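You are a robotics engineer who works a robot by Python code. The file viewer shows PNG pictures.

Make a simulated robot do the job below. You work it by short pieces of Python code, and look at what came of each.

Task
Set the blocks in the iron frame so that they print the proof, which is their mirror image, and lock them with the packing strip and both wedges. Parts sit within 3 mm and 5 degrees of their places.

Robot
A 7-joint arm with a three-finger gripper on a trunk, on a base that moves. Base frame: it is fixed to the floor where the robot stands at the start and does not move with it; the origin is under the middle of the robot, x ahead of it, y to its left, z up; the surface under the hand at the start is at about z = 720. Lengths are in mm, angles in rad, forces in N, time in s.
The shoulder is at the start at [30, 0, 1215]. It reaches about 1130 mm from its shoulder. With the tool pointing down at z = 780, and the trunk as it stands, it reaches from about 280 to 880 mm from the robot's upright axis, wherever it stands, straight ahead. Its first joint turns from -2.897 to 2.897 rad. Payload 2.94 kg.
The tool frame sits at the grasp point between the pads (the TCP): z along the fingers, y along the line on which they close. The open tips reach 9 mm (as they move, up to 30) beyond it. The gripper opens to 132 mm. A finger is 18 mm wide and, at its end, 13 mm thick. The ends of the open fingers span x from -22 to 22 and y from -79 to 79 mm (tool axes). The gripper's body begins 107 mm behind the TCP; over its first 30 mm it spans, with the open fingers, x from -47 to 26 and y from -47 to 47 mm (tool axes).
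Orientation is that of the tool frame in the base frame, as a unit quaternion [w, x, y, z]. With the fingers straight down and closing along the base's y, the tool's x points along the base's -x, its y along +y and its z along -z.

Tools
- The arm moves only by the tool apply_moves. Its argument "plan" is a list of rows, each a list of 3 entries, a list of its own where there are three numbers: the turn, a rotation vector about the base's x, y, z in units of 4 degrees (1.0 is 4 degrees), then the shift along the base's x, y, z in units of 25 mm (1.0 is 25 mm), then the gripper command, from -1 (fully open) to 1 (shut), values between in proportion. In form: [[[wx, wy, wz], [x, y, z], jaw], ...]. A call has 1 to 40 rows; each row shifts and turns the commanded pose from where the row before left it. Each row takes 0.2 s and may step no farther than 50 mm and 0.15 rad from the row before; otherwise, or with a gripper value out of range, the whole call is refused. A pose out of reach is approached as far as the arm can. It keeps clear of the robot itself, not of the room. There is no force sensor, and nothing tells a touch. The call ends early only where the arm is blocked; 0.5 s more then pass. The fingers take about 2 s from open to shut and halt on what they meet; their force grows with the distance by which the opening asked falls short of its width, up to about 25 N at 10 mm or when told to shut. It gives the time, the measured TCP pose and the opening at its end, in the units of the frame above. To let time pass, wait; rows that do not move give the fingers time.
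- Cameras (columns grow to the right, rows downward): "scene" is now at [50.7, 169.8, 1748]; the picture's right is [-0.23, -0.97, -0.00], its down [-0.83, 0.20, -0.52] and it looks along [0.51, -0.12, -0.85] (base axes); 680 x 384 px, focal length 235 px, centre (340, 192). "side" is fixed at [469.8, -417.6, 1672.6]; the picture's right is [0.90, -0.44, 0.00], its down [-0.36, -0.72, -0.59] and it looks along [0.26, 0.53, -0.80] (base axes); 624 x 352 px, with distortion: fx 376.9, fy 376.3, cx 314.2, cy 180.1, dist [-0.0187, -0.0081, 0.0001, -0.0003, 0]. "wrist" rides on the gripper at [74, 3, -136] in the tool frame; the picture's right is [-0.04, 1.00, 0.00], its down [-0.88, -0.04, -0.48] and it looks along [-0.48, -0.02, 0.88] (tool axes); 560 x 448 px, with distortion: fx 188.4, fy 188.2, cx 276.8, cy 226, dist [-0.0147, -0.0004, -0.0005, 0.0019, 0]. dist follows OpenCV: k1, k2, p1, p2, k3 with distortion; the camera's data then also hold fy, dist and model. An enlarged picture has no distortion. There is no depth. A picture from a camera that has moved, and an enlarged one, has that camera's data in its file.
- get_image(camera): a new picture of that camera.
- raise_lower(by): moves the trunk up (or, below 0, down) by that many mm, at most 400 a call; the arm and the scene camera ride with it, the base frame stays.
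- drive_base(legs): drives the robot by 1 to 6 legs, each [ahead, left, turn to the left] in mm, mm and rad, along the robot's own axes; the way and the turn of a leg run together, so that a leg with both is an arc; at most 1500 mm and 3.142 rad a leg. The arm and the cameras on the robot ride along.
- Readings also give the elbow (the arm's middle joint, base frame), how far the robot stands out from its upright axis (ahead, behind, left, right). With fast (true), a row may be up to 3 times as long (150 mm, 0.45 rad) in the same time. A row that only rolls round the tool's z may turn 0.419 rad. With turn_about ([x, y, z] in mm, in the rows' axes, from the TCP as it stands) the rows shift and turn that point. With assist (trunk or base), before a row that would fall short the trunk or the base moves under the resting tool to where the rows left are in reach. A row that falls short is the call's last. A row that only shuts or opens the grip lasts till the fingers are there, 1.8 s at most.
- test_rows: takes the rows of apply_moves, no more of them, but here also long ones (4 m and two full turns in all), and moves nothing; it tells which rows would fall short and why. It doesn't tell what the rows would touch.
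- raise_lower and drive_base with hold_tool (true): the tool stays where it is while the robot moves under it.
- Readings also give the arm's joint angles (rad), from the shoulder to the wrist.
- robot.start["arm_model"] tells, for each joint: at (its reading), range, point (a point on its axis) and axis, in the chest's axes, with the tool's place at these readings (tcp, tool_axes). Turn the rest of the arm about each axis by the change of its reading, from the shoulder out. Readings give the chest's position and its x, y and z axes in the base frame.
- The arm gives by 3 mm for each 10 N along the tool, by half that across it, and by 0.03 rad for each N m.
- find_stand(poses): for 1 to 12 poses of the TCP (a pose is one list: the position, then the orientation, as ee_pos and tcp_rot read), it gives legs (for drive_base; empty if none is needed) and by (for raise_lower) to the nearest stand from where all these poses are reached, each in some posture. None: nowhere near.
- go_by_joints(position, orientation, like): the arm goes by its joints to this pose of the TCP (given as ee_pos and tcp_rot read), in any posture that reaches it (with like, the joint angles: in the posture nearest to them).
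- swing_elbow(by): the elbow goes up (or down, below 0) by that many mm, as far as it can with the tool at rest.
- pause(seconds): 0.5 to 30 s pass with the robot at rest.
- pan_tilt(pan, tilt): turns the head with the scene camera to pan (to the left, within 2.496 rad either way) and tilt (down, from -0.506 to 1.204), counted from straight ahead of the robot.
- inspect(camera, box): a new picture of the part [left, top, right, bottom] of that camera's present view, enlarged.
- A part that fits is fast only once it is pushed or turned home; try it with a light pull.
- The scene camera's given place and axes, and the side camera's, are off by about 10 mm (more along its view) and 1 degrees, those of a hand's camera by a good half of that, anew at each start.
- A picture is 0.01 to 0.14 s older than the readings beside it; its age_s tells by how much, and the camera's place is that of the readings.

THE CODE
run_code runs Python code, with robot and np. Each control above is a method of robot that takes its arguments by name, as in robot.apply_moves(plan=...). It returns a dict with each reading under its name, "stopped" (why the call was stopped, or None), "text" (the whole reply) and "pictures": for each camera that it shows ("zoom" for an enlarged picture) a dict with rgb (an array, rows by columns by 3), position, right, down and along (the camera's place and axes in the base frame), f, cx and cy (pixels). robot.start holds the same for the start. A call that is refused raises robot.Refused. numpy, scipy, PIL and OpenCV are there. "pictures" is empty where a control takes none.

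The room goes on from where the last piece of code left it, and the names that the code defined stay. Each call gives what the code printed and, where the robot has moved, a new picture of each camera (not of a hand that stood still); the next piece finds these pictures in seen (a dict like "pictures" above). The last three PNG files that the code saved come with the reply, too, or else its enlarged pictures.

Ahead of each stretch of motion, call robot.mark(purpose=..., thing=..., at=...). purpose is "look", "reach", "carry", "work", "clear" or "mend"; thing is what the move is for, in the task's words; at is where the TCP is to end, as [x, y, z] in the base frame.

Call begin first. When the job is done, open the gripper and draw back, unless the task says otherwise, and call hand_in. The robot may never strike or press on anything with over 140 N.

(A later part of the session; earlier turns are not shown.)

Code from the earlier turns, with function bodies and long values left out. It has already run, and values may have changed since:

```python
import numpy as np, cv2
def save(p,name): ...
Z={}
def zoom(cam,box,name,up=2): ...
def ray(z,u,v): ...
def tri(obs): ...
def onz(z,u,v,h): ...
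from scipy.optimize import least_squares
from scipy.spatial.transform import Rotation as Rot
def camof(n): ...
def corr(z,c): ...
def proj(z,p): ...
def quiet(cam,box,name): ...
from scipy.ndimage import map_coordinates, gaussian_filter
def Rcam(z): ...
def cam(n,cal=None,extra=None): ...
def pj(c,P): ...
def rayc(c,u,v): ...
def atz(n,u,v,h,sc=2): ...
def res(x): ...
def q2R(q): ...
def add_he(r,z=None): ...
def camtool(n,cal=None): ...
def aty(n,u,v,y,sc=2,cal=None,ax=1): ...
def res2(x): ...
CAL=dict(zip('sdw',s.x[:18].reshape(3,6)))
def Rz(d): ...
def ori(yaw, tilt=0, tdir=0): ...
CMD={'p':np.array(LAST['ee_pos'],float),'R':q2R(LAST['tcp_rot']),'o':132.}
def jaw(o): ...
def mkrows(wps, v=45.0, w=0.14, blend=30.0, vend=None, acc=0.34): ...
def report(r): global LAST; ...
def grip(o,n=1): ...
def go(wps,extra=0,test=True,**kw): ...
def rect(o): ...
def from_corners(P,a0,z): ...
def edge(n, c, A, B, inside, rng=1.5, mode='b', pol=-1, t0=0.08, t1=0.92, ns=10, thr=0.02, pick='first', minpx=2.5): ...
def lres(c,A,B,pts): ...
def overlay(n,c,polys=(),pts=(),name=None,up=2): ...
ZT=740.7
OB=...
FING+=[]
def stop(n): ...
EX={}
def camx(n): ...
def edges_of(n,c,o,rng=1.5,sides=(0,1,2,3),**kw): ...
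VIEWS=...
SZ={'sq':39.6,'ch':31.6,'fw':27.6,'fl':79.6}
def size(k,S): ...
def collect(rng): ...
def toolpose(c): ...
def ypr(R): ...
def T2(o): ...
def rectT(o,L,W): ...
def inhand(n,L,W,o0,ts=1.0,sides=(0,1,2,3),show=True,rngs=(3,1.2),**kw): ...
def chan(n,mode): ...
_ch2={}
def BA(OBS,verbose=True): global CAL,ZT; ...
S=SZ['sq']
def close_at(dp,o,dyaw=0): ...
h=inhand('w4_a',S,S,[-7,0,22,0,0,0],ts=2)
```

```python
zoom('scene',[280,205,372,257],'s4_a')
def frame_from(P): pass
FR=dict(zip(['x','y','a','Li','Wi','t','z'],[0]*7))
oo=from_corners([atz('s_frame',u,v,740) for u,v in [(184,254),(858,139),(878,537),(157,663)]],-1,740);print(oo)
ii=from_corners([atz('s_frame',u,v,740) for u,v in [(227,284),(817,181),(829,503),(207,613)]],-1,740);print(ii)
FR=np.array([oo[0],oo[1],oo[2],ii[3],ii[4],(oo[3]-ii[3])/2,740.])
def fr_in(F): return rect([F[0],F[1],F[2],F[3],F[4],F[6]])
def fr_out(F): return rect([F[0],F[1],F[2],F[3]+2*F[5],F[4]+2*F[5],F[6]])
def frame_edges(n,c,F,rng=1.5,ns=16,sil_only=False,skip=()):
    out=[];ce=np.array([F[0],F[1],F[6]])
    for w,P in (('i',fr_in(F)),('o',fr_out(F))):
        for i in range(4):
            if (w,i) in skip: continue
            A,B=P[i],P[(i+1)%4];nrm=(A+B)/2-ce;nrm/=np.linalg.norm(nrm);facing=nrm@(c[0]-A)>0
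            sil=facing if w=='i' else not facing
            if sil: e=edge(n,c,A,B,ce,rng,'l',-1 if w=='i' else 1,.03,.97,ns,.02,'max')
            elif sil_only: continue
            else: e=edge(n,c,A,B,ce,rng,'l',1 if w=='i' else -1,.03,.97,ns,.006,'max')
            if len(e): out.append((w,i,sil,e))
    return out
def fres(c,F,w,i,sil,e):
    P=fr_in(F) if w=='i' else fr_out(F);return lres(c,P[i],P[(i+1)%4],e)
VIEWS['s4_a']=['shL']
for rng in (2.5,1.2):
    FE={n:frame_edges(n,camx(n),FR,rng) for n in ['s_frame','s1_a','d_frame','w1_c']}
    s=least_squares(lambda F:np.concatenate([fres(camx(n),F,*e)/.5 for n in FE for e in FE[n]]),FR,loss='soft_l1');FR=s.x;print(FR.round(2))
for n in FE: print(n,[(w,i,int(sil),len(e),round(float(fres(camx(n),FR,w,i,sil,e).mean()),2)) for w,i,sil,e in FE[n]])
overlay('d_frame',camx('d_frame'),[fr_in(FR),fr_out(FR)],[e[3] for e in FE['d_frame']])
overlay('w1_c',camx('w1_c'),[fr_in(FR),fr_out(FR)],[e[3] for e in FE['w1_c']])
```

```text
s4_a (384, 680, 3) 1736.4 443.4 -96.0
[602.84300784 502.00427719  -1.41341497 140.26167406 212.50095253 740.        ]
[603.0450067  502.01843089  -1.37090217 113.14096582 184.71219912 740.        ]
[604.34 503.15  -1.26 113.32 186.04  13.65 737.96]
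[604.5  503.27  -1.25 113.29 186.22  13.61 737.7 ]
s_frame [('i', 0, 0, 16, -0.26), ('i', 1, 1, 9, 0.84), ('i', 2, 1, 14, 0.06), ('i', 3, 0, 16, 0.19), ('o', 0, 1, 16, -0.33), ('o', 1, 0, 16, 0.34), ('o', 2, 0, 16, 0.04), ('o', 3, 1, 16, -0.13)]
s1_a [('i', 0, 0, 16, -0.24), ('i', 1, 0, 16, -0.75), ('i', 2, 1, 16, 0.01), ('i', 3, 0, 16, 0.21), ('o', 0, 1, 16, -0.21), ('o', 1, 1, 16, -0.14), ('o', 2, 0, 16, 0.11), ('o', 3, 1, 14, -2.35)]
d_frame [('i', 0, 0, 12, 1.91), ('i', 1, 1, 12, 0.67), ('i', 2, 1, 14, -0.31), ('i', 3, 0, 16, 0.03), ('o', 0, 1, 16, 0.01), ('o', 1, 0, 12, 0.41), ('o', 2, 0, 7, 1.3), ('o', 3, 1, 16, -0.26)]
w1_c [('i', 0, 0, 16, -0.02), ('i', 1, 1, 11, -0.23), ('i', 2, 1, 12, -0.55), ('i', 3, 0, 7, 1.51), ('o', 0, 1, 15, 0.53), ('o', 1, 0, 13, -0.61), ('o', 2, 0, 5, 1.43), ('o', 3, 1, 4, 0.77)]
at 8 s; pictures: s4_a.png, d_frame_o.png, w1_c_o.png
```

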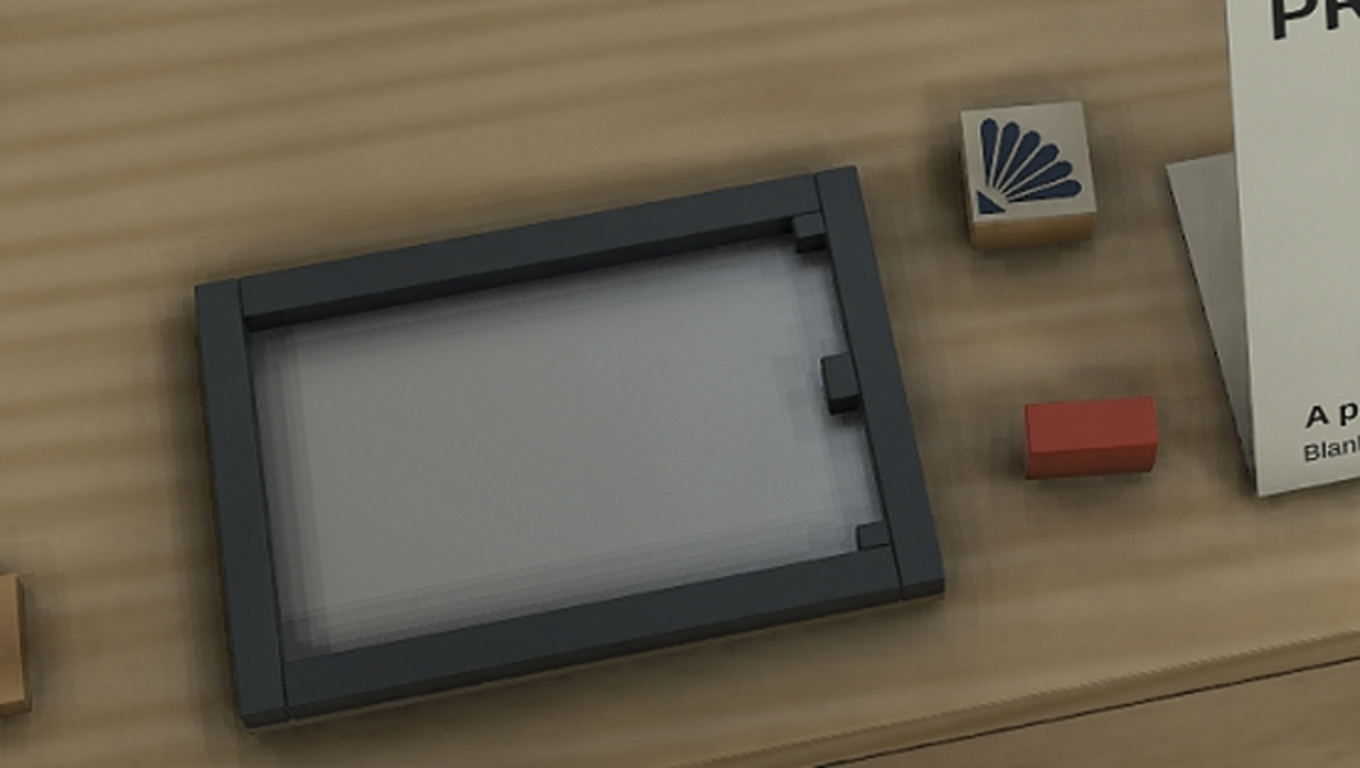

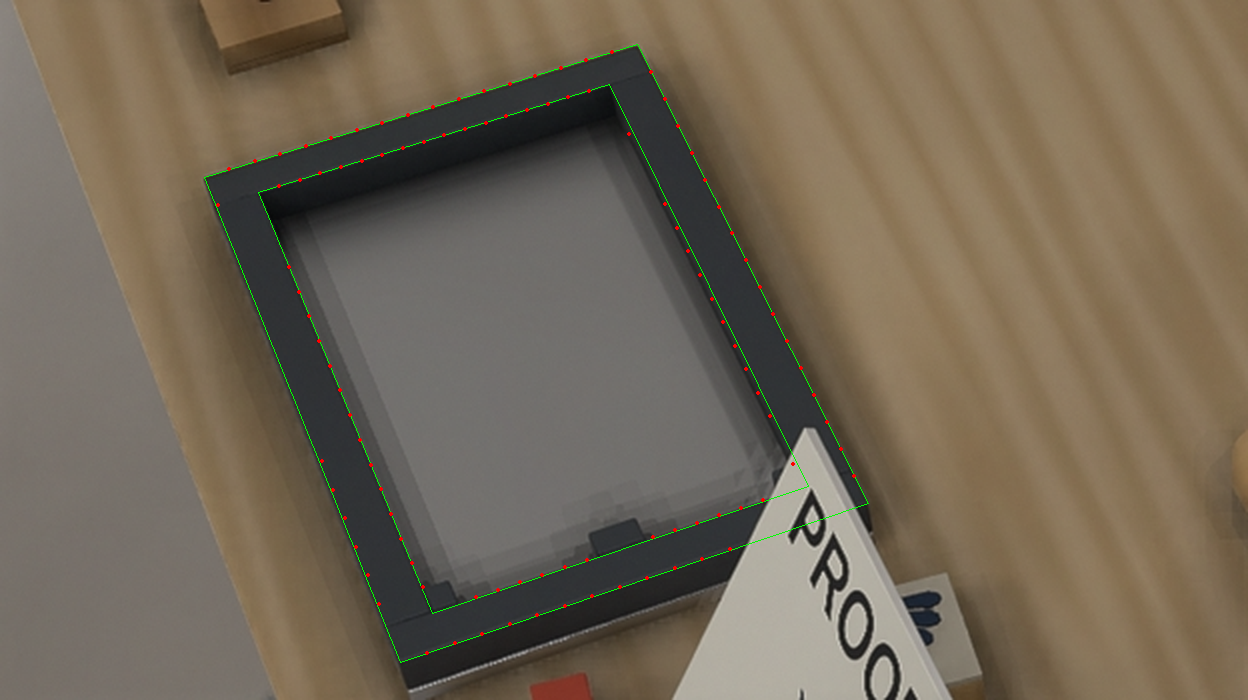

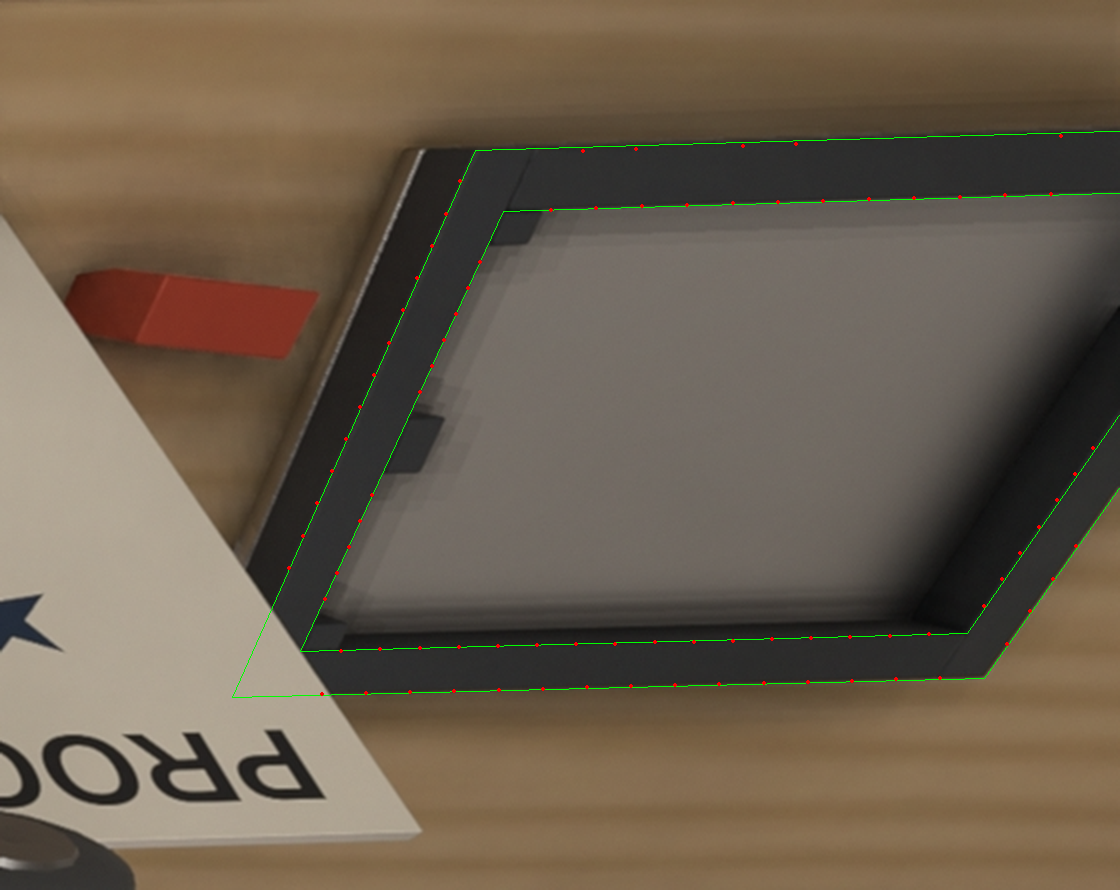

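```python
def f2b(u,v,z=0,F=None):
    F=FR if F is None else F
    return np.array([F[0],F[1],z])+Rz(F[2])@[u,v,0]
def b2f(p,F=None):
    F=FR if F is None else F
    return Rz(F[2]).T@(np.array(p)-[F[0],F[1],0])
def tcp_for(top,R,h): return np.array(top)-R@np.array(h[:3])
Rt=ori(FR[2])
hov=tcp_for(f2b(-35.5,72,764),Rt,h)-[0,0,2];print(hov)
robot.mark(purpose='carry',thing='star block',at=[hov[0],hov[1],766])
p=CMD['p']
r=go([(p+[0,0,48],CMD['R'],33),([512,420,812],Rt,33),(hov+[0,0,18],Rt,33),(hov,Rt,33)],blend=40)
quiet('wrist',[225,165,325,245],'w5_a')
h=inhand('w5_a',S,S,h,ts=2)
zoom('wrist',[60,140,380,396],'w5_b')
```

```text
[563.63164061 576.17580305 784.14694014]
t 13.0 pos [562.9, 577.9, 786.2] err [-0.7  1.7  2.1] rot err deg [ 0.    0.   -0.12] open 39.7 stopped None q [-0.567, 0.464, 0.759, 1.686, -0.007, 0.229, 0.6]
in tool frame [-10.6    0.77  31.96   0.31   1.07   0.93] [(0, 9, -0.01), (1, 4, -0.0), (3, 8, -0.01)]
w5_b (445, 560, 3) 314.9 382.5 147.9
at 13 s; pictures: scene, wrist, side, w5_a_o.png, w5_b.png
```

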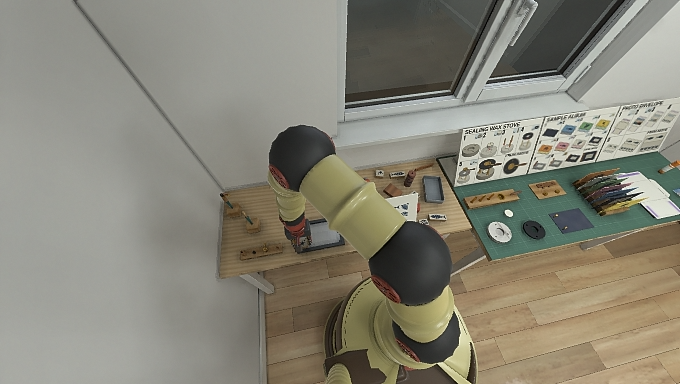

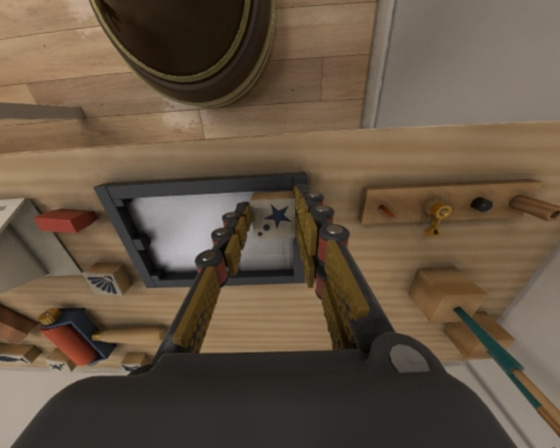

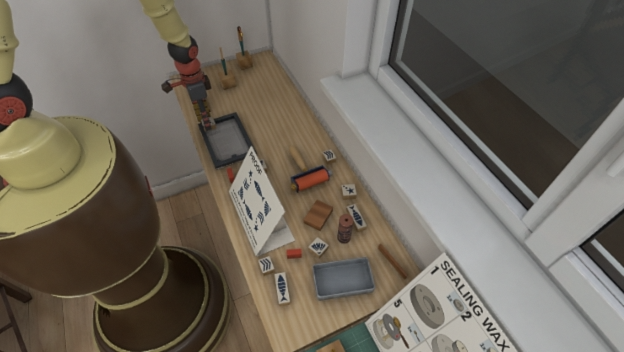

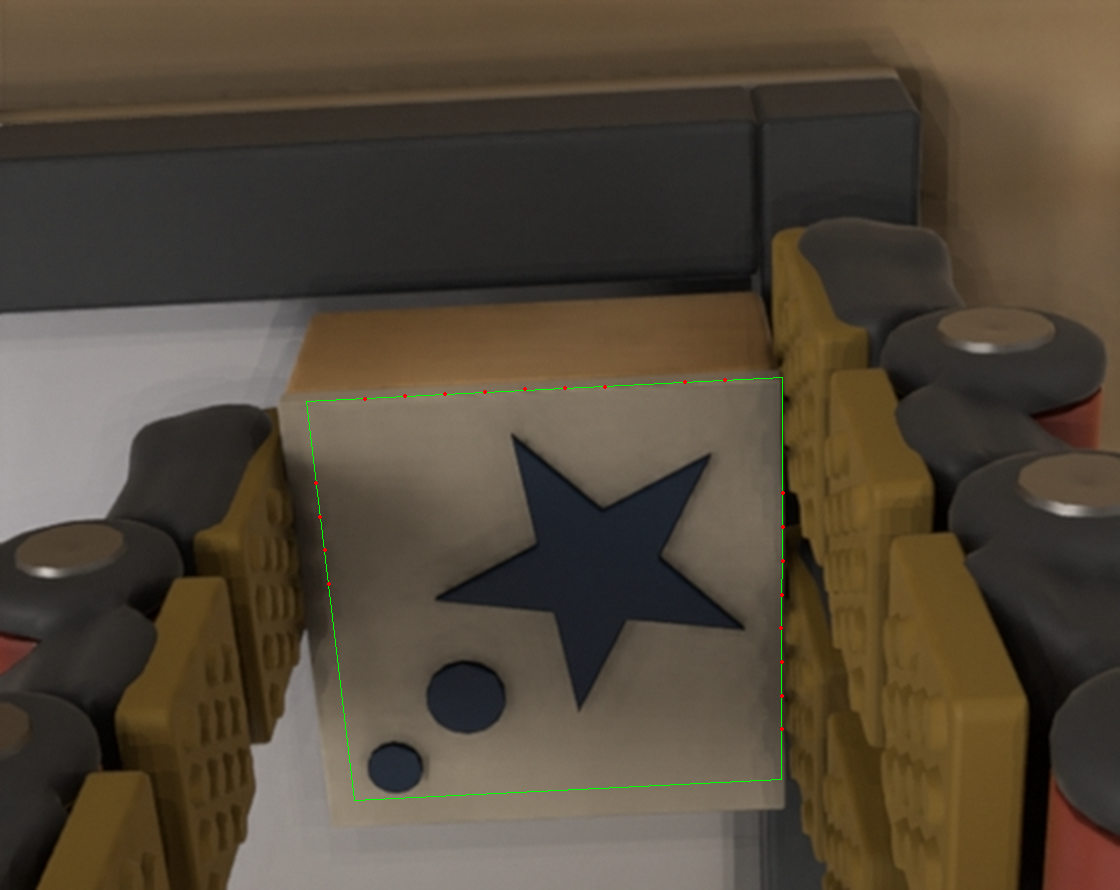

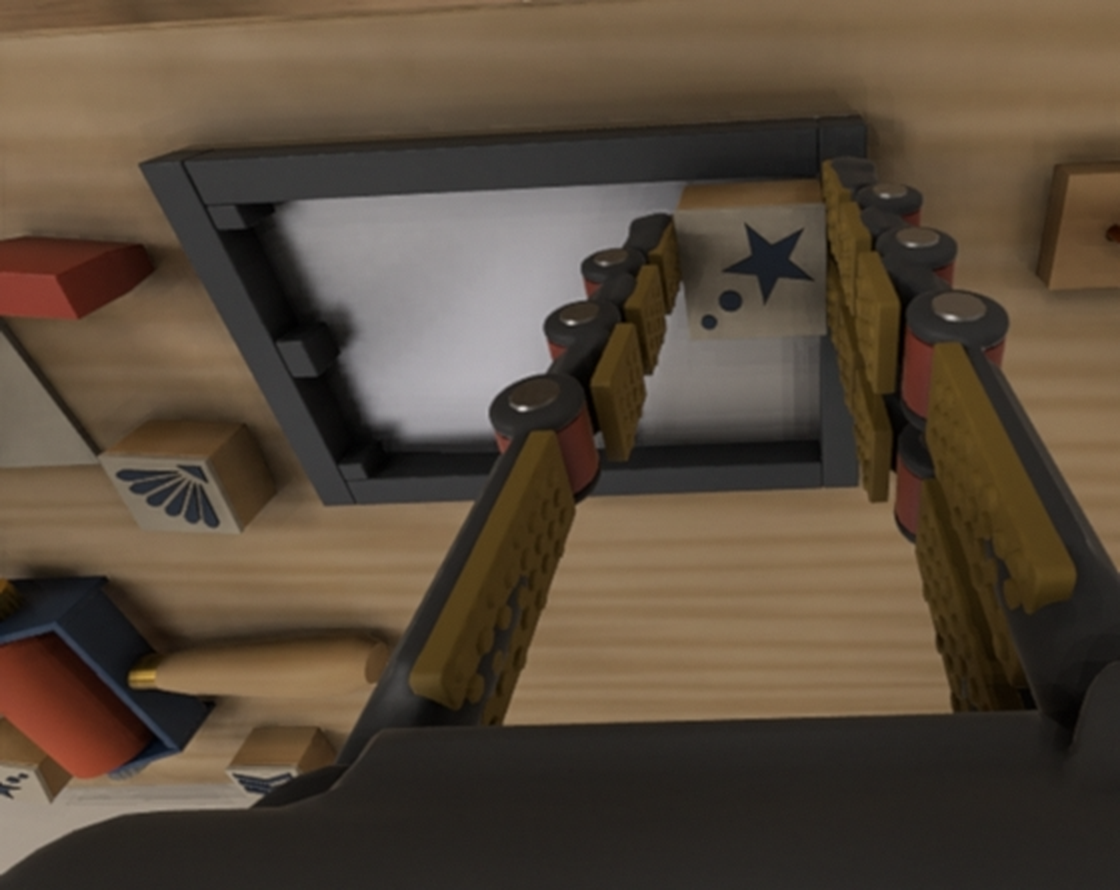

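```python
h=np.array([-6.94,0.,22.15,0.04,0.06,-0.33])
zoom('wrist',[88,172,188,252],'w5_c');zoom('wrist',[78,232,178,312],'w5_d');zoom('wrist',[225,225,325,305],'w5_e')
_=quiet('wrist',[160,160,260,240],'w5_f');_=quiet('wrist',[90,330,184,405],'w5_g');_=quiet('wrist',[20,180,114,255],'w5_h')
_=quiet('side',[175,100,279,159],'d5_a')
```

```text
w5_c (445, 560, 3) 1015.7 1041.5 299.2
w5_d (445, 560, 3) 1003.9 1090.1 -29.5
w5_e (445, 560, 3) 1042.3 290.7 5.2
at 13 s; pictures: w5_c.png, w5_d.png, w5_e.png
```

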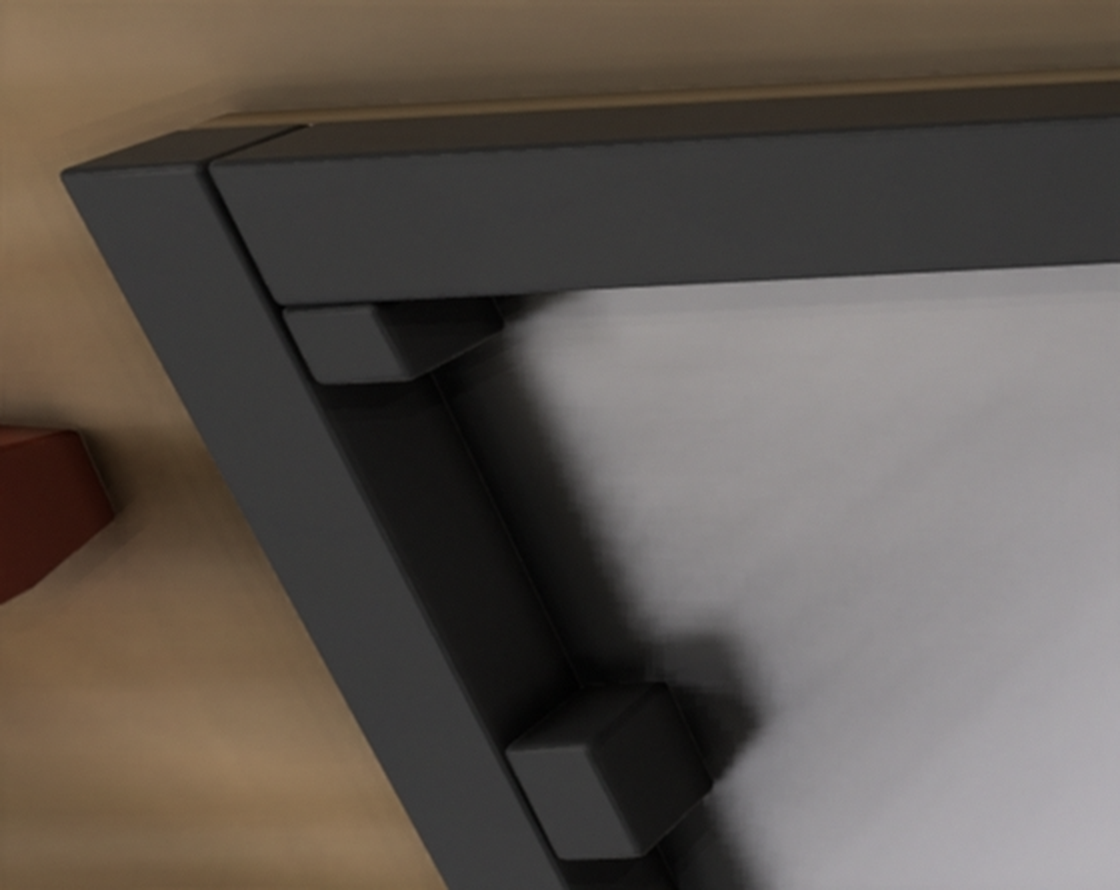

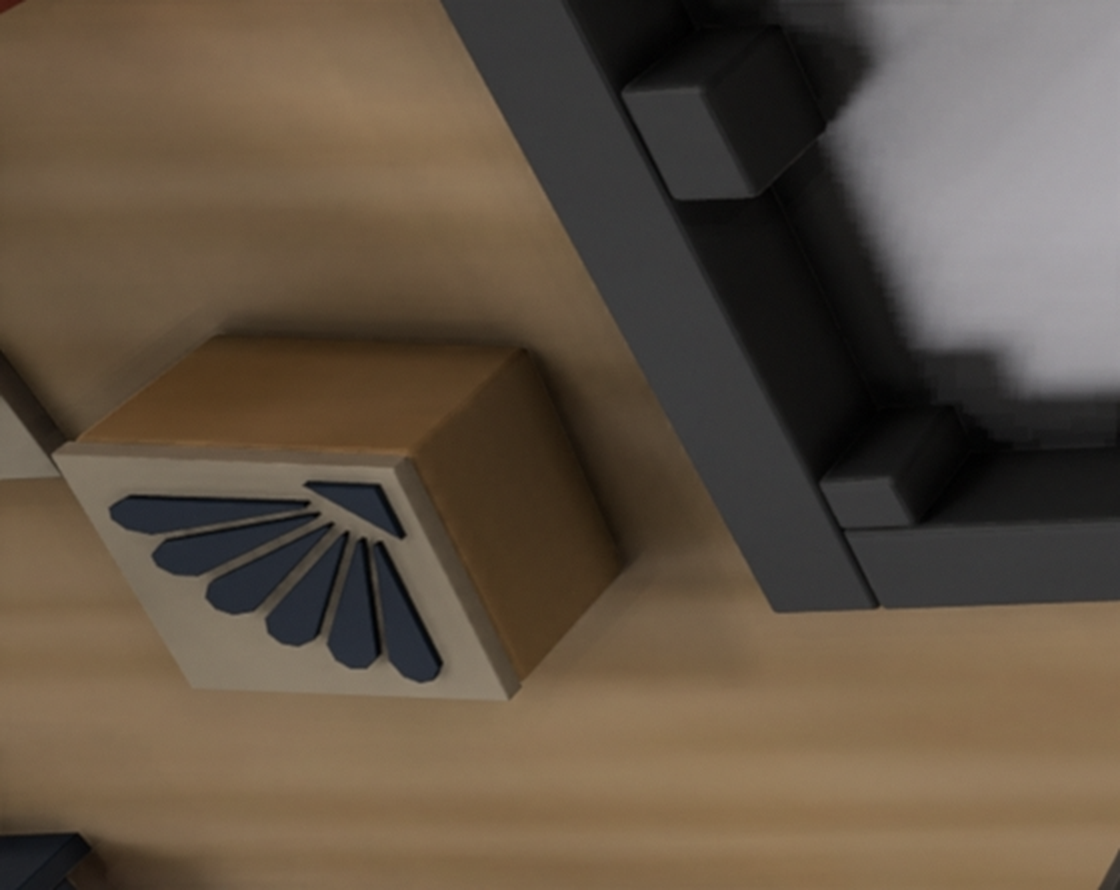

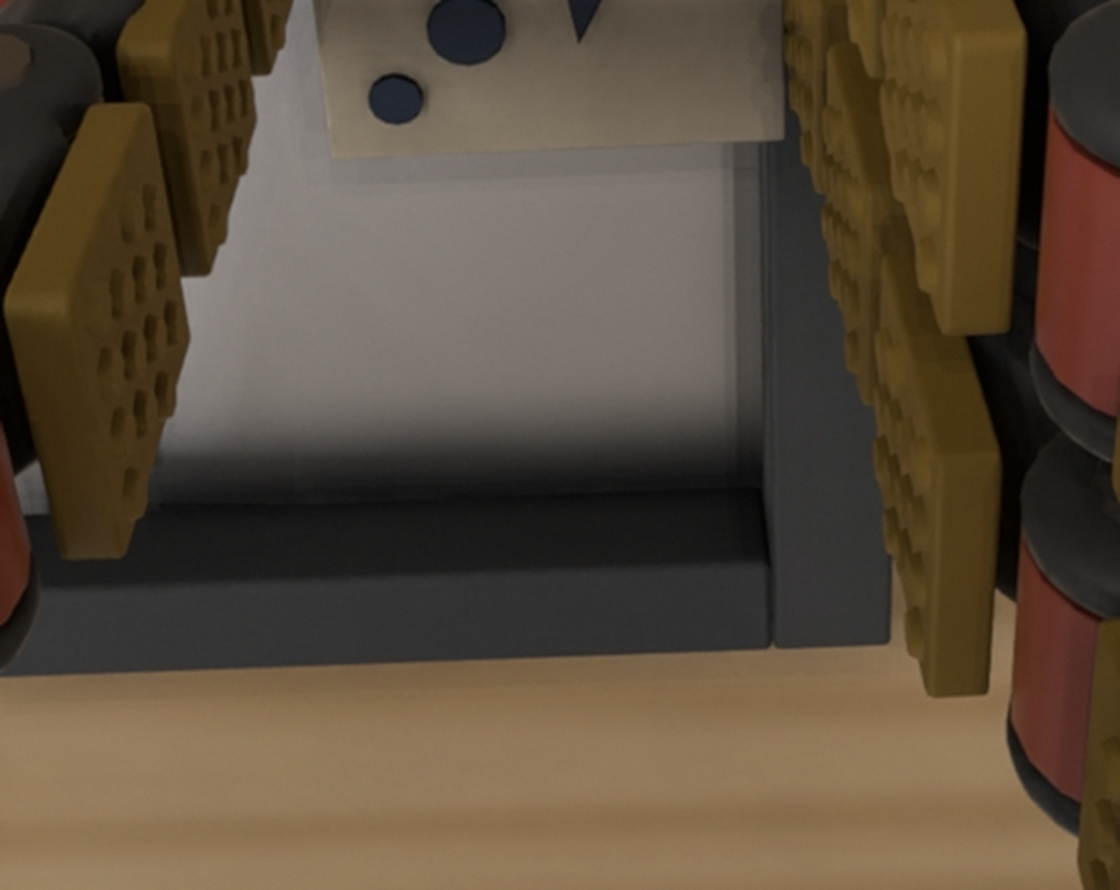

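```python
RHO=0.6
def fres(c,F,w,i,sil,e):
    # rounded top edges: residual>0 means outwards from the frame's middle
    sg=1 if w=='i' else -1
    k=RHO if sil else RHO*.29
    hw=(0 if w=='i' else 2*F[5])+2*sg*k
    P=rect([F[0],F[1],F[2],F[3]+hw,F[4]+hw,F[6]-k]);A,B=P[i],P[(i+1)%4]
    r=-lres(c,A,B,e)
    if sil: r=r+sg*RHO*c[2]/max(20,float(np.mean(depth_along(c,A,B,e))))
    return r
def depth_along(c,A,B,e):
    p,R,f,cx,cy=c;d=np.c_[(e[:,0]-cx)/f,(e[:,1]-cy)/f,np.ones(len(e))]@R.T
    return (A[2]-p[2])/d[:,2]
print('sign check',-lres(camx('w1_a'),rect(OB['chF'])[0],rect(OB['chF'])[1],pj(camx('w1_a'),(rect(OB['chF'])[0]+[3,0,0])[None])))
VIEWS.update({'w5_d':['shL'],'w5_g':['chB'],'d5_a':['shL']});VIEWS['d5_a']=[]
FV=['s_frame','s1_a','s4_a','d_frame','w1_c','w5_a','w5_c','w5_d','w5_e','w5_f']
def frame_edges(n,c,F,rng=1.5,ns=12,sil_only=False,skip=()):
    out=[];ce=np.array([F[0],F[1],F[6]]);H,W=Z[n]['rgb'].shape[:2]
    for w,P in (('i',fr_in(F)),('o',fr_out(F))):
        for i in range(4):
            if (w,i) in skip: continue
            A,B=P[i],P[(i+1)%4];nrm=(A+B)/2-ce;nrm/=np.linalg.norm(nrm);off=nrm@(c[0]-A)
            sil=(off>0) if w=='i' else (off<0)
            if not sil and (sil_only or abs(off)<25): continue
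            t=np.linspace(.02,.98,200);X=A+(B-A)*t[:,None];q=pj(c,X);m=(q[:,0]>8)&(q[:,0]<W-8)&(q[:,1]>8)&(q[:,1]<H-8)&((X-c[0])@c[1][:,2]>20)
            if m.sum()<10: continue
            A2,B2=X[m][0],X[m][-1]
            if sil: e=edge(n,c,A2,B2,ce,rng,'l',-1 if w=='i' else 1,0,1,ns,.03,'max')
            else: e=edge(n,c,A2,B2,ce,rng,'l',1 if w=='i' else -1,0,1,ns,.008,'max')
            if len(e): out.append((w,i,sil,e))
    return out
def BA2(OBS,FE,verbose=True):
    global CAL,ZT,FR
    ks=sorted({o[1] for o in OBS});vs=sorted({o[0] for o in OBS}|set(FE));st=sorted({stop(n) for n in vs if n[0]!='d'})
    def unpack(x):
        cal=dict(zip('sdw',x[:18].reshape(3,6)));S=x[18:22];zt=x[22];dy,dz=x[23:25];j=35
        ex=dict(zip(st,x[j:j+6*len(st)].reshape(-1,6)));j+=6*len(st)
        ob={k:np.r_[x[j+3*i:j+3*i+3],size(k,S),zt] for i,k in enumerate(ks)}
        return cal,S,zt,dy,dz,ex,ob,x[28:35]
    def f(x):
        cal,S,zt,dy,dz,ex,ob,F=unpack(x);cs={n:cam(n,cal,ex.get(stop(n))) for n in vs};Rc={k:rect(o) for k,o in ob.items()};r=[];bi=dict(zip('sdw',x[25:28]))
        for n,k,i,e in OBS: r.append((lres(cs[n],Rc[k][i],Rc[k][(i+1)%4],e)-bi[n[0]])/0.5)
        for n in FE:
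            for e in FE[n]: r.append(fres(cs[n],F,*e)/(.7 if e[2] else 1.5))
        for c,s in zip(cal.values(),[1,1,.55]): r+=[c[:3]/(7*s),c[3:]/(0.012*s)]
        for e in ex.values(): r+=[e[:3]/1.0,e[3:]/.002]
        for n,u,v,p in FING: r.append((pj(camtool(n,cal),np.array(p,float)+[0,np.sign(p[1])*dy,dz])-[u/2,v/2])/2.0)
        r.append([dy/1,dz/.7,(zt-741)/4]);r.append(x[25:28]/.3)
        return np.concatenate(r)
    x0=np.r_[CAL['s'],CAL['d'],CAL['w'],list(SZ.values()),ZT,0,0,0,0,0,FR,np.ravel([EX.get(s,np.zeros(6)) for s in st]),np.ravel([OB[k][:3] for k in ks])]
    s=least_squares(f,x0,loss='soft_l1',x_scale='jac',max_nfev=30)
    cal,S,zt,dy,dz,ex,ob,FR=unpack(s.x);CAL=cal;ZT=zt;EX.update(ex);OB.update(ob);SZ.update(zip(SZ,S))
    if verbose:
        print('cal',{k:v.round(4) for k,v in cal.items()},'S',S.round(2),'zt',zt,dy,dz,'bias',s.x[25:28],'cost',s.cost,'\nFR',FR.round(2))
        for k,e in ex.items(): print(k,e[:3].round(2),(e[3:]*1000).round(1))
        for k,o in ob.items(): print(k,o.round(2))
        for n in FE: print(n,[(w,i,int(sil),len(e),round(float(fres(camx(n),FR,w,i,sil,e).mean()),2)) for w,i,sil,e in FE[n]])
for rng,vb in ((3,False),(1.2,True)):
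    FE={n:frame_edges(n,camx(n),FR,rng) for n in FV};BA2(collect(rng if rng<2 else 2.2),FE,vb)
for n in ['w5_a','w5_c','w5_e']: overlay(n,camx(n),[fr_in(FR),fr_out(FR)],[e[3] for e in FE[n]])
```

```text
sign check [7.08799586]
cal {'s': array([-0.3241, -0.6131, -0.998 ,  0.0053, -0.0028, -0.0105]), 'd': array([ 2.2255, -3.7369,  2.2712,  0.0072,  0.0081,  0.0039]), 'w': array([ 5.0636, -0.4163,  4.9099, -0.0072, -0.0059,  0.0078])} S [39.48 31.54 27.52 79.36] zt 741.455861971724 0.37255631843323783 -0.06827268634053697 bias [-0.09526107 -0.12817528 -0.20074096] cost 255.93535342949338 
FR [605.26 502.09  -1.34 113.36 185.43  13.78 738.72]
s [ 0.31 -0.02  1.54] [ 0.9  0.7 -0.1]
s1 [ 0.01 -0.13 -0.11] [-0.1 -0.  -0.4]
s2 [ 0.08 -0.18  0.17] [-0.1  0.2 -0.1]
s4 [-0.42  0.34 -1.83] [-0.8 -1.   0.9]
w0 [-0.01  0.7   1.08] [-0.1 -0.2  0. ]
w1 [ 0.05 -0.23 -0.71] [ 1.4  1.5 -0.3]
w2 [-0.61 -0.51 -0.14] [ 0.8  0.5 -0.3]
w3 [ 1.42 -0.2   0.86] [-0.3 -0.4  0.5]
w5 [-0.45  0.25 -1.06] [-2.5 -2.8 -1.3]
chB [879.66 276.73  -2.64  31.54  39.48 741.46]
chF [551.05  14.07  -3.84  31.54  39.48 741.46]
fiB [841.2   36.62  -5.63  27.52  79.36 741.46]
fiF [563.17 -62.53 -15.36  27.52  79.36 741.46]
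shL [660.63 339.72  -7.55  39.48  39.48 741.46]
shR [699.32  -0.08 -66.42  39.48  39.48 741.46]
stB [867.86 126.91 -21.12  39.48  39.48 741.46]
stF [ 569.98 -160.86   -8.49   39.48   39.48  741.46]
stF2 [ 517.11 -122.54   -8.38   39.48   39.48  741.46]
s_frame [('i', 0, 0, 12, -0.24), ('i', 1, 1, 7, -0.34), ('i', 2, 1, 10, -0.42), ('i', 3, 0, 12, -0.61), ('o', 0, 1, 12, 0.0), ('o', 1, 0, 12, 0.24), ('o', 2, 0, 12, -0.23), ('o', 3, 1, 12, -0.0)]
s1_a [('i', 0, 0, 12, -0.25), ('i', 1, 0, 12, 0.95), ('i', 2, 1, 12, -0.33), ('i', 3, 0, 12, -0.6), ('o', 0, 1, 12, -0.15), ('o', 1, 1, 12, 0.34), ('o', 2, 0, 12, -0.31), ('o', 3, 1, 11, 2.01)]
s4_a [('i', 0, 0, 12, -0.47), ('i', 1, 0, 12, 1.3), ('i', 2, 1, 12, -0.43), ('i', 3, 0, 12, -1.03), ('o', 0, 1, 12, -0.26), ('o', 1, 1, 12, 0.55), ('o', 2, 0, 12, -0.47), ('o', 3, 1, 11, 1.69)]
d_frame [('i', 0, 0, 9, -2.17), ('i', 1, 1, 8, -0.23), ('i', 2, 1, 9, -0.26), ('i', 3, 0, 12, -0.41), ('o', 0, 1, 12, -0.2), ('o', 1, 0, 10, 0.14), ('o', 2, 0, 4, 3.21), ('o', 3, 1, 12, 0.07)]
w1_c [('i', 0, 0, 12, -0.11), ('i', 1, 1, 8, -0.17), ('i', 2, 1, 12, -0.41), ('i', 3, 0, 12, -1.16), ('o', 0, 1, 11, -0.47), ('o', 1, 0, 10, 0.82), ('o', 3, 1, 12, 0.27)]
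w5_a [('i', 2, 1, 11, -0.01), ('o', 2, 0, 11, -0.66), ('o', 3, 1, 4, -5.61)]
w5_c [('i', 1, 0, 11, 0.59), ('i', 2, 1, 8, 0.74), ('o', 1, 1, 6, -1.68), ('o', 2, 0, 11, 0.06)]
w5_d [('i', 0, 0, 12, 0.73), ('i', 1, 0, 12, 1.15), ('o', 0, 1, 12, 0.57), ('o', 1, 1, 12, -0.55)]
w5_e [('i', 0, 0, 12, -1.35), ('o', 0, 1, 12, 0.4)]
w5_f [('i', 2, 1, 12, 0.4), ('o', 2, 0, 12, -0.08)]
at 13 s; pictures: w5_a_o.png, w5_c_o.png, w5_e_o.png
```

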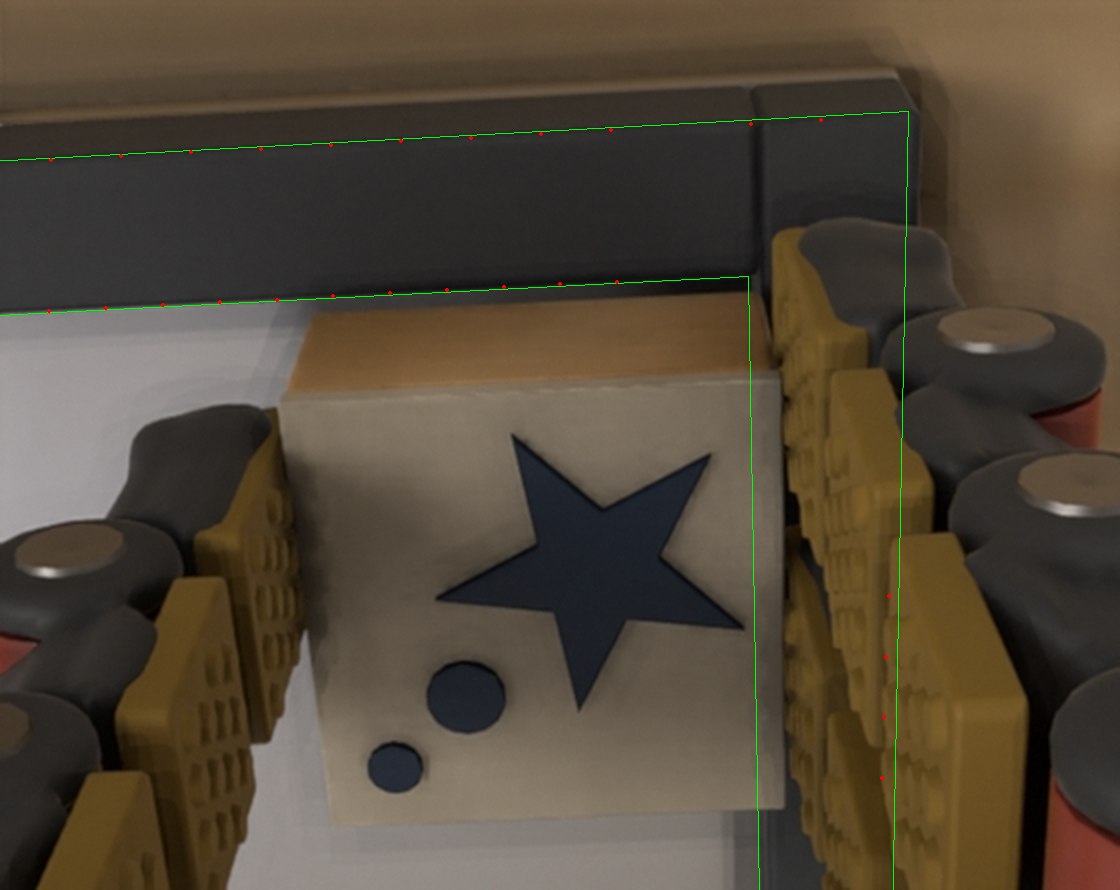

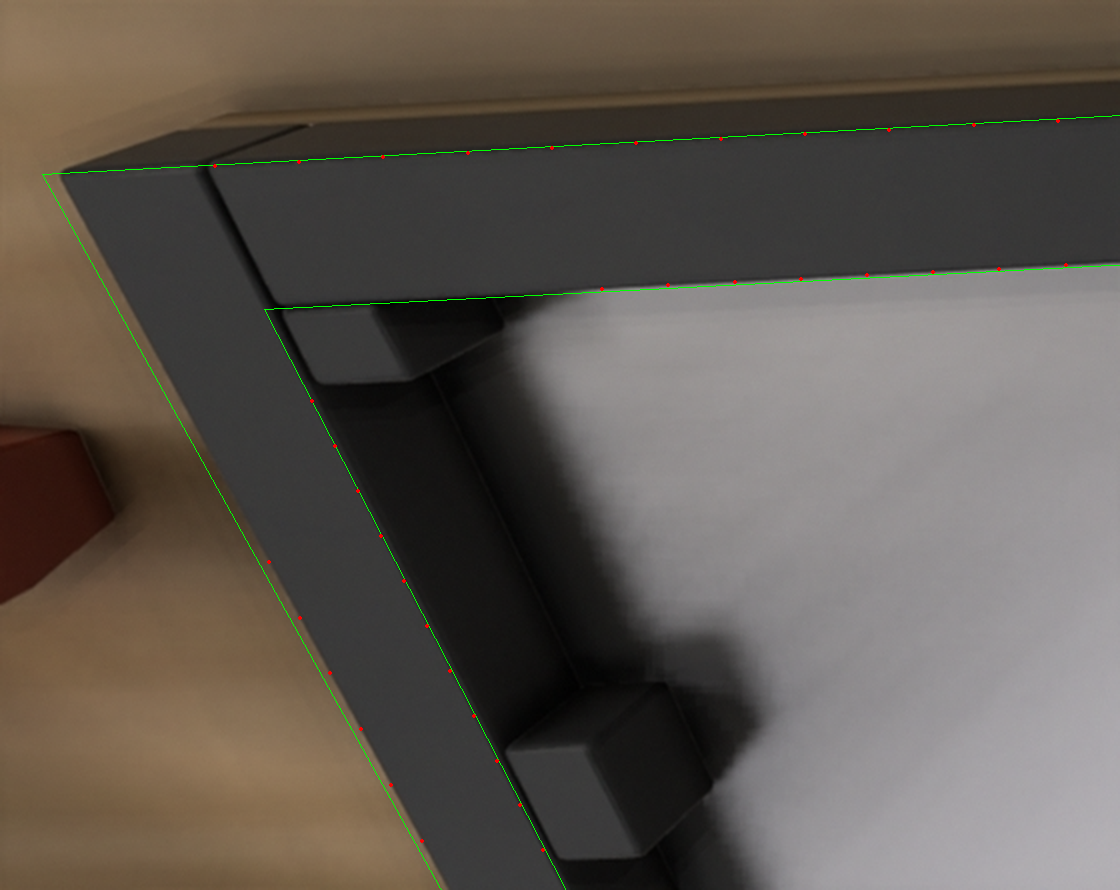

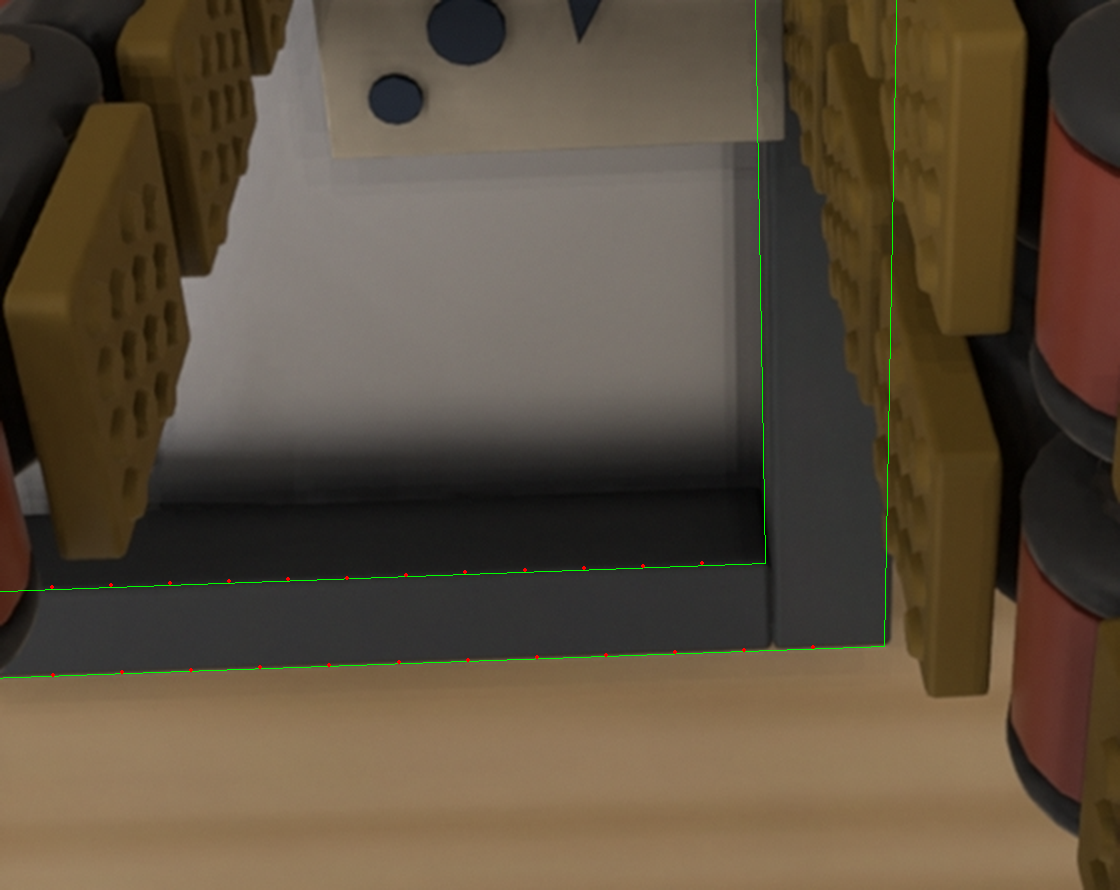

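```python
W5=['w5_a','w5_c','w5_d','w5_e','w5_f']
MAN=[('w5_a',(757,100),(758,265),'i3'),('w5_e',(770,570),(772,640),'i3'),('w5_c',(208,172),(275,300),'i1'),('w5_d',(848,535),(878,603),'i1')]
def groove(n,a,b):
    # dark groove centre between two 2x-pixel points
    g=chan(n,'l');a=np.array(a)/2;b=np.array(b)/2;d=(b-a)/np.linalg.norm(b-a);nn=np.array([-d[1],d[0]]);ss=np.arange(-4,4.01,.1);out=[]
    for t in np.linspace(.1,.9,5):
        p=a+(b-a)*t;q=p+ss[:,None,None]*nn+np.linspace(-3,3,7)[None,:,None]*d
        pr=map_coordinates(g,[q[...,1]-.5,q[...,0]-.5],order=3).mean(1);out.append(p+nn*ss[np.argmin(pr)])
    return np.array(out)
GR=[(n,groove(n,a,b),int(w[1])) for n,a,b,w in MAN]
def fitw(FE,GR,F0,blocks=(),st='w5',rs=.004):
    def f(x):
        F=np.r_[F0[:3],x[6:9],F0[6]];r=[];cs={n:cam(n,None,x[:6]) for n in set(FE)|{b[0] for b in blocks}}
        for n in FE:
            for e in FE[n]: r.append(fres(cs[n],F,*e)/(.7 if e[2] else 1.5))
        P=fr_in(F)-[0,0,.4]
        for n,e,i in GR: r.append(lres(cs[n],P[i],P[(i+1)%4],e)/.7)
        r+=[x[:3]/3,x[3:6]/rs,[(x[7]-F0[4])/.05]]
        return np.concatenate(r)
    s=least_squares(f,np.r_[EX[st],F0[3:6]],loss='soft_l1');return s.x,np.r_[F0[:3],s.x[6:9],F0[6]]
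FEw={n:[e for e in FE[n] if not(n=='w5_a' and e[:2]==('o',3))] for n in W5}
ex=EX['w5']
for it in range(2):
    x,F=fitw(FEw,GR,FR);FEw={n:frame_edges(n,cam(n,None,x[:6]),F,.8,skip=[('o',3)]) for n in W5}
print(x[:3].round(2),(x[3:6]*1000).round(1),F.round(2))
for n in FEw: print(n,[(w,i,int(sil),len(e),np.round(fres(cam(n,None,x[:6]),F,w,i,sil,e)[[0,-1]],1).tolist()) for w,i,sil,e in FEw[n]])
P=fr_in(F)-[0,0,.4]
for n,e,i in GR: print(n,lres(cam(n,None,x[:6]),P[i],P[(i+1)%4],e).round(1))
def fitblock(obs,o0,zs=None,size_free=False):
    # obs: list of (view,cam); returns block pose
    o=np.array(o0,float)
    for rng in (2.5,1.0):
        E=[(c,i,e) for n,c in obs for i,e in edges_of(n,c,o,rng)]
        def f(x):
            P=rect([x[0],x[1],x[2],o0[3],o0[4],x[3]]);return np.concatenate([(lres(c,P[i],P[(i+1)%4],e)+.17)/.5 for c,i,e in E]+[[(x[3]-o0[5])/(zs or .05)]])
        s=least_squares(f,o[[0,1,2,5]],loss='soft_l1');o[[0,1,2,5]]=s.x
    return o,[(i,len(e)) for c,i,e in E],s.cost
for k,n in (('shL','w5_d'),('chB','w5_g')):
    print(k,OB[k].round(2),fitblock([(n,cam(n,None,x[:6]))],OB[k]),fitblock([(n,cam(n,None,x[:6]))],OB[k],zs=10)[0].round(2))
p,R=toolpose(cam('w5_a',None,x[:6]));print(p,ypr(R),CMD['p'],ypr(CMD['R']))
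```

```text
[ 0.16 -1.45 -0.46] [1.2 1.2 1.6] [605.26 502.09  -1.34 113.21 185.43  13.63 738.72]
w5_a [('i', 2, 1, 11, [-0.1, 0.2]), ('o', 2, 0, 11, [0.1, -0.0])]
w5_c [('i', 1, 0, 11, [1.6, 2.6]), ('i', 2, 1, 8, [-0.1, -0.1]), ('o', 1, 1, 11, [-0.4, 0.1]), ('o', 2, 0, 11, [-0.5, 0.0])]
w5_d [('i', 0, 0, 12, [-0.0, 0.5]), ('i', 1, 0, 12, [0.9, 2.1]), ('o', 0, 1, 12, [0.0, 0.0]), ('o', 1, 1, 12, [-0.4, 0.1])]
w5_e [('i', 0, 0, 11, [-1.9, -2.2]), ('o', 0, 1, 12, [0.2, 0.2])]
w5_f [('i', 2, 1, 12, [0.1, 0.1]), ('o', 2, 0, 12, [0.0, 0.5])]
w5_a [-0.9  0.  -0.2 -0.1 -1.5]
w5_e [0.5 0.6 0.5 0.4 0.4]
w5_c [0.3 0.4 0.3 0.3 0.3]
w5_d [0.3 0.2 0.2 0.1 0.1]
shL [660.63 339.72  -7.55  39.48  39.48 741.46] (array([660.42981183, 340.46962895,  -7.40380521,  39.47908512,  39.47908512, 741.41655012]), [(0, 10), (1, 10), (2, 10), (3, 10)], np.float64(5.701943511464874)) [661.08 339.51  -7.41  39.48  39.48 740.72]
chB [879.66 276.73  -2.64  31.54  39.48 741.46] (array([879.75685382, 277.65090918,  -2.22895163,  31.53603886,  39.47908512, 741.45586197]), [(1, 8), (2, 10)], np.float64(0.15908402584991133)) [879.76 277.65  -2.23  31.54  39.48 741.46]
[563.29049207 576.11797444 785.84904129] (np.float64(-1.3312642916188882), np.float64(-0.18787262308856575), np.float64(-0.10287353899690417)) [563.63164061 576.17580305 784.14694014] (np.float64(-1.2506287950940331), np.float64(0.0), np.float64(0.0))
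at 13 s; pictures: none, as the robot has not moved
```

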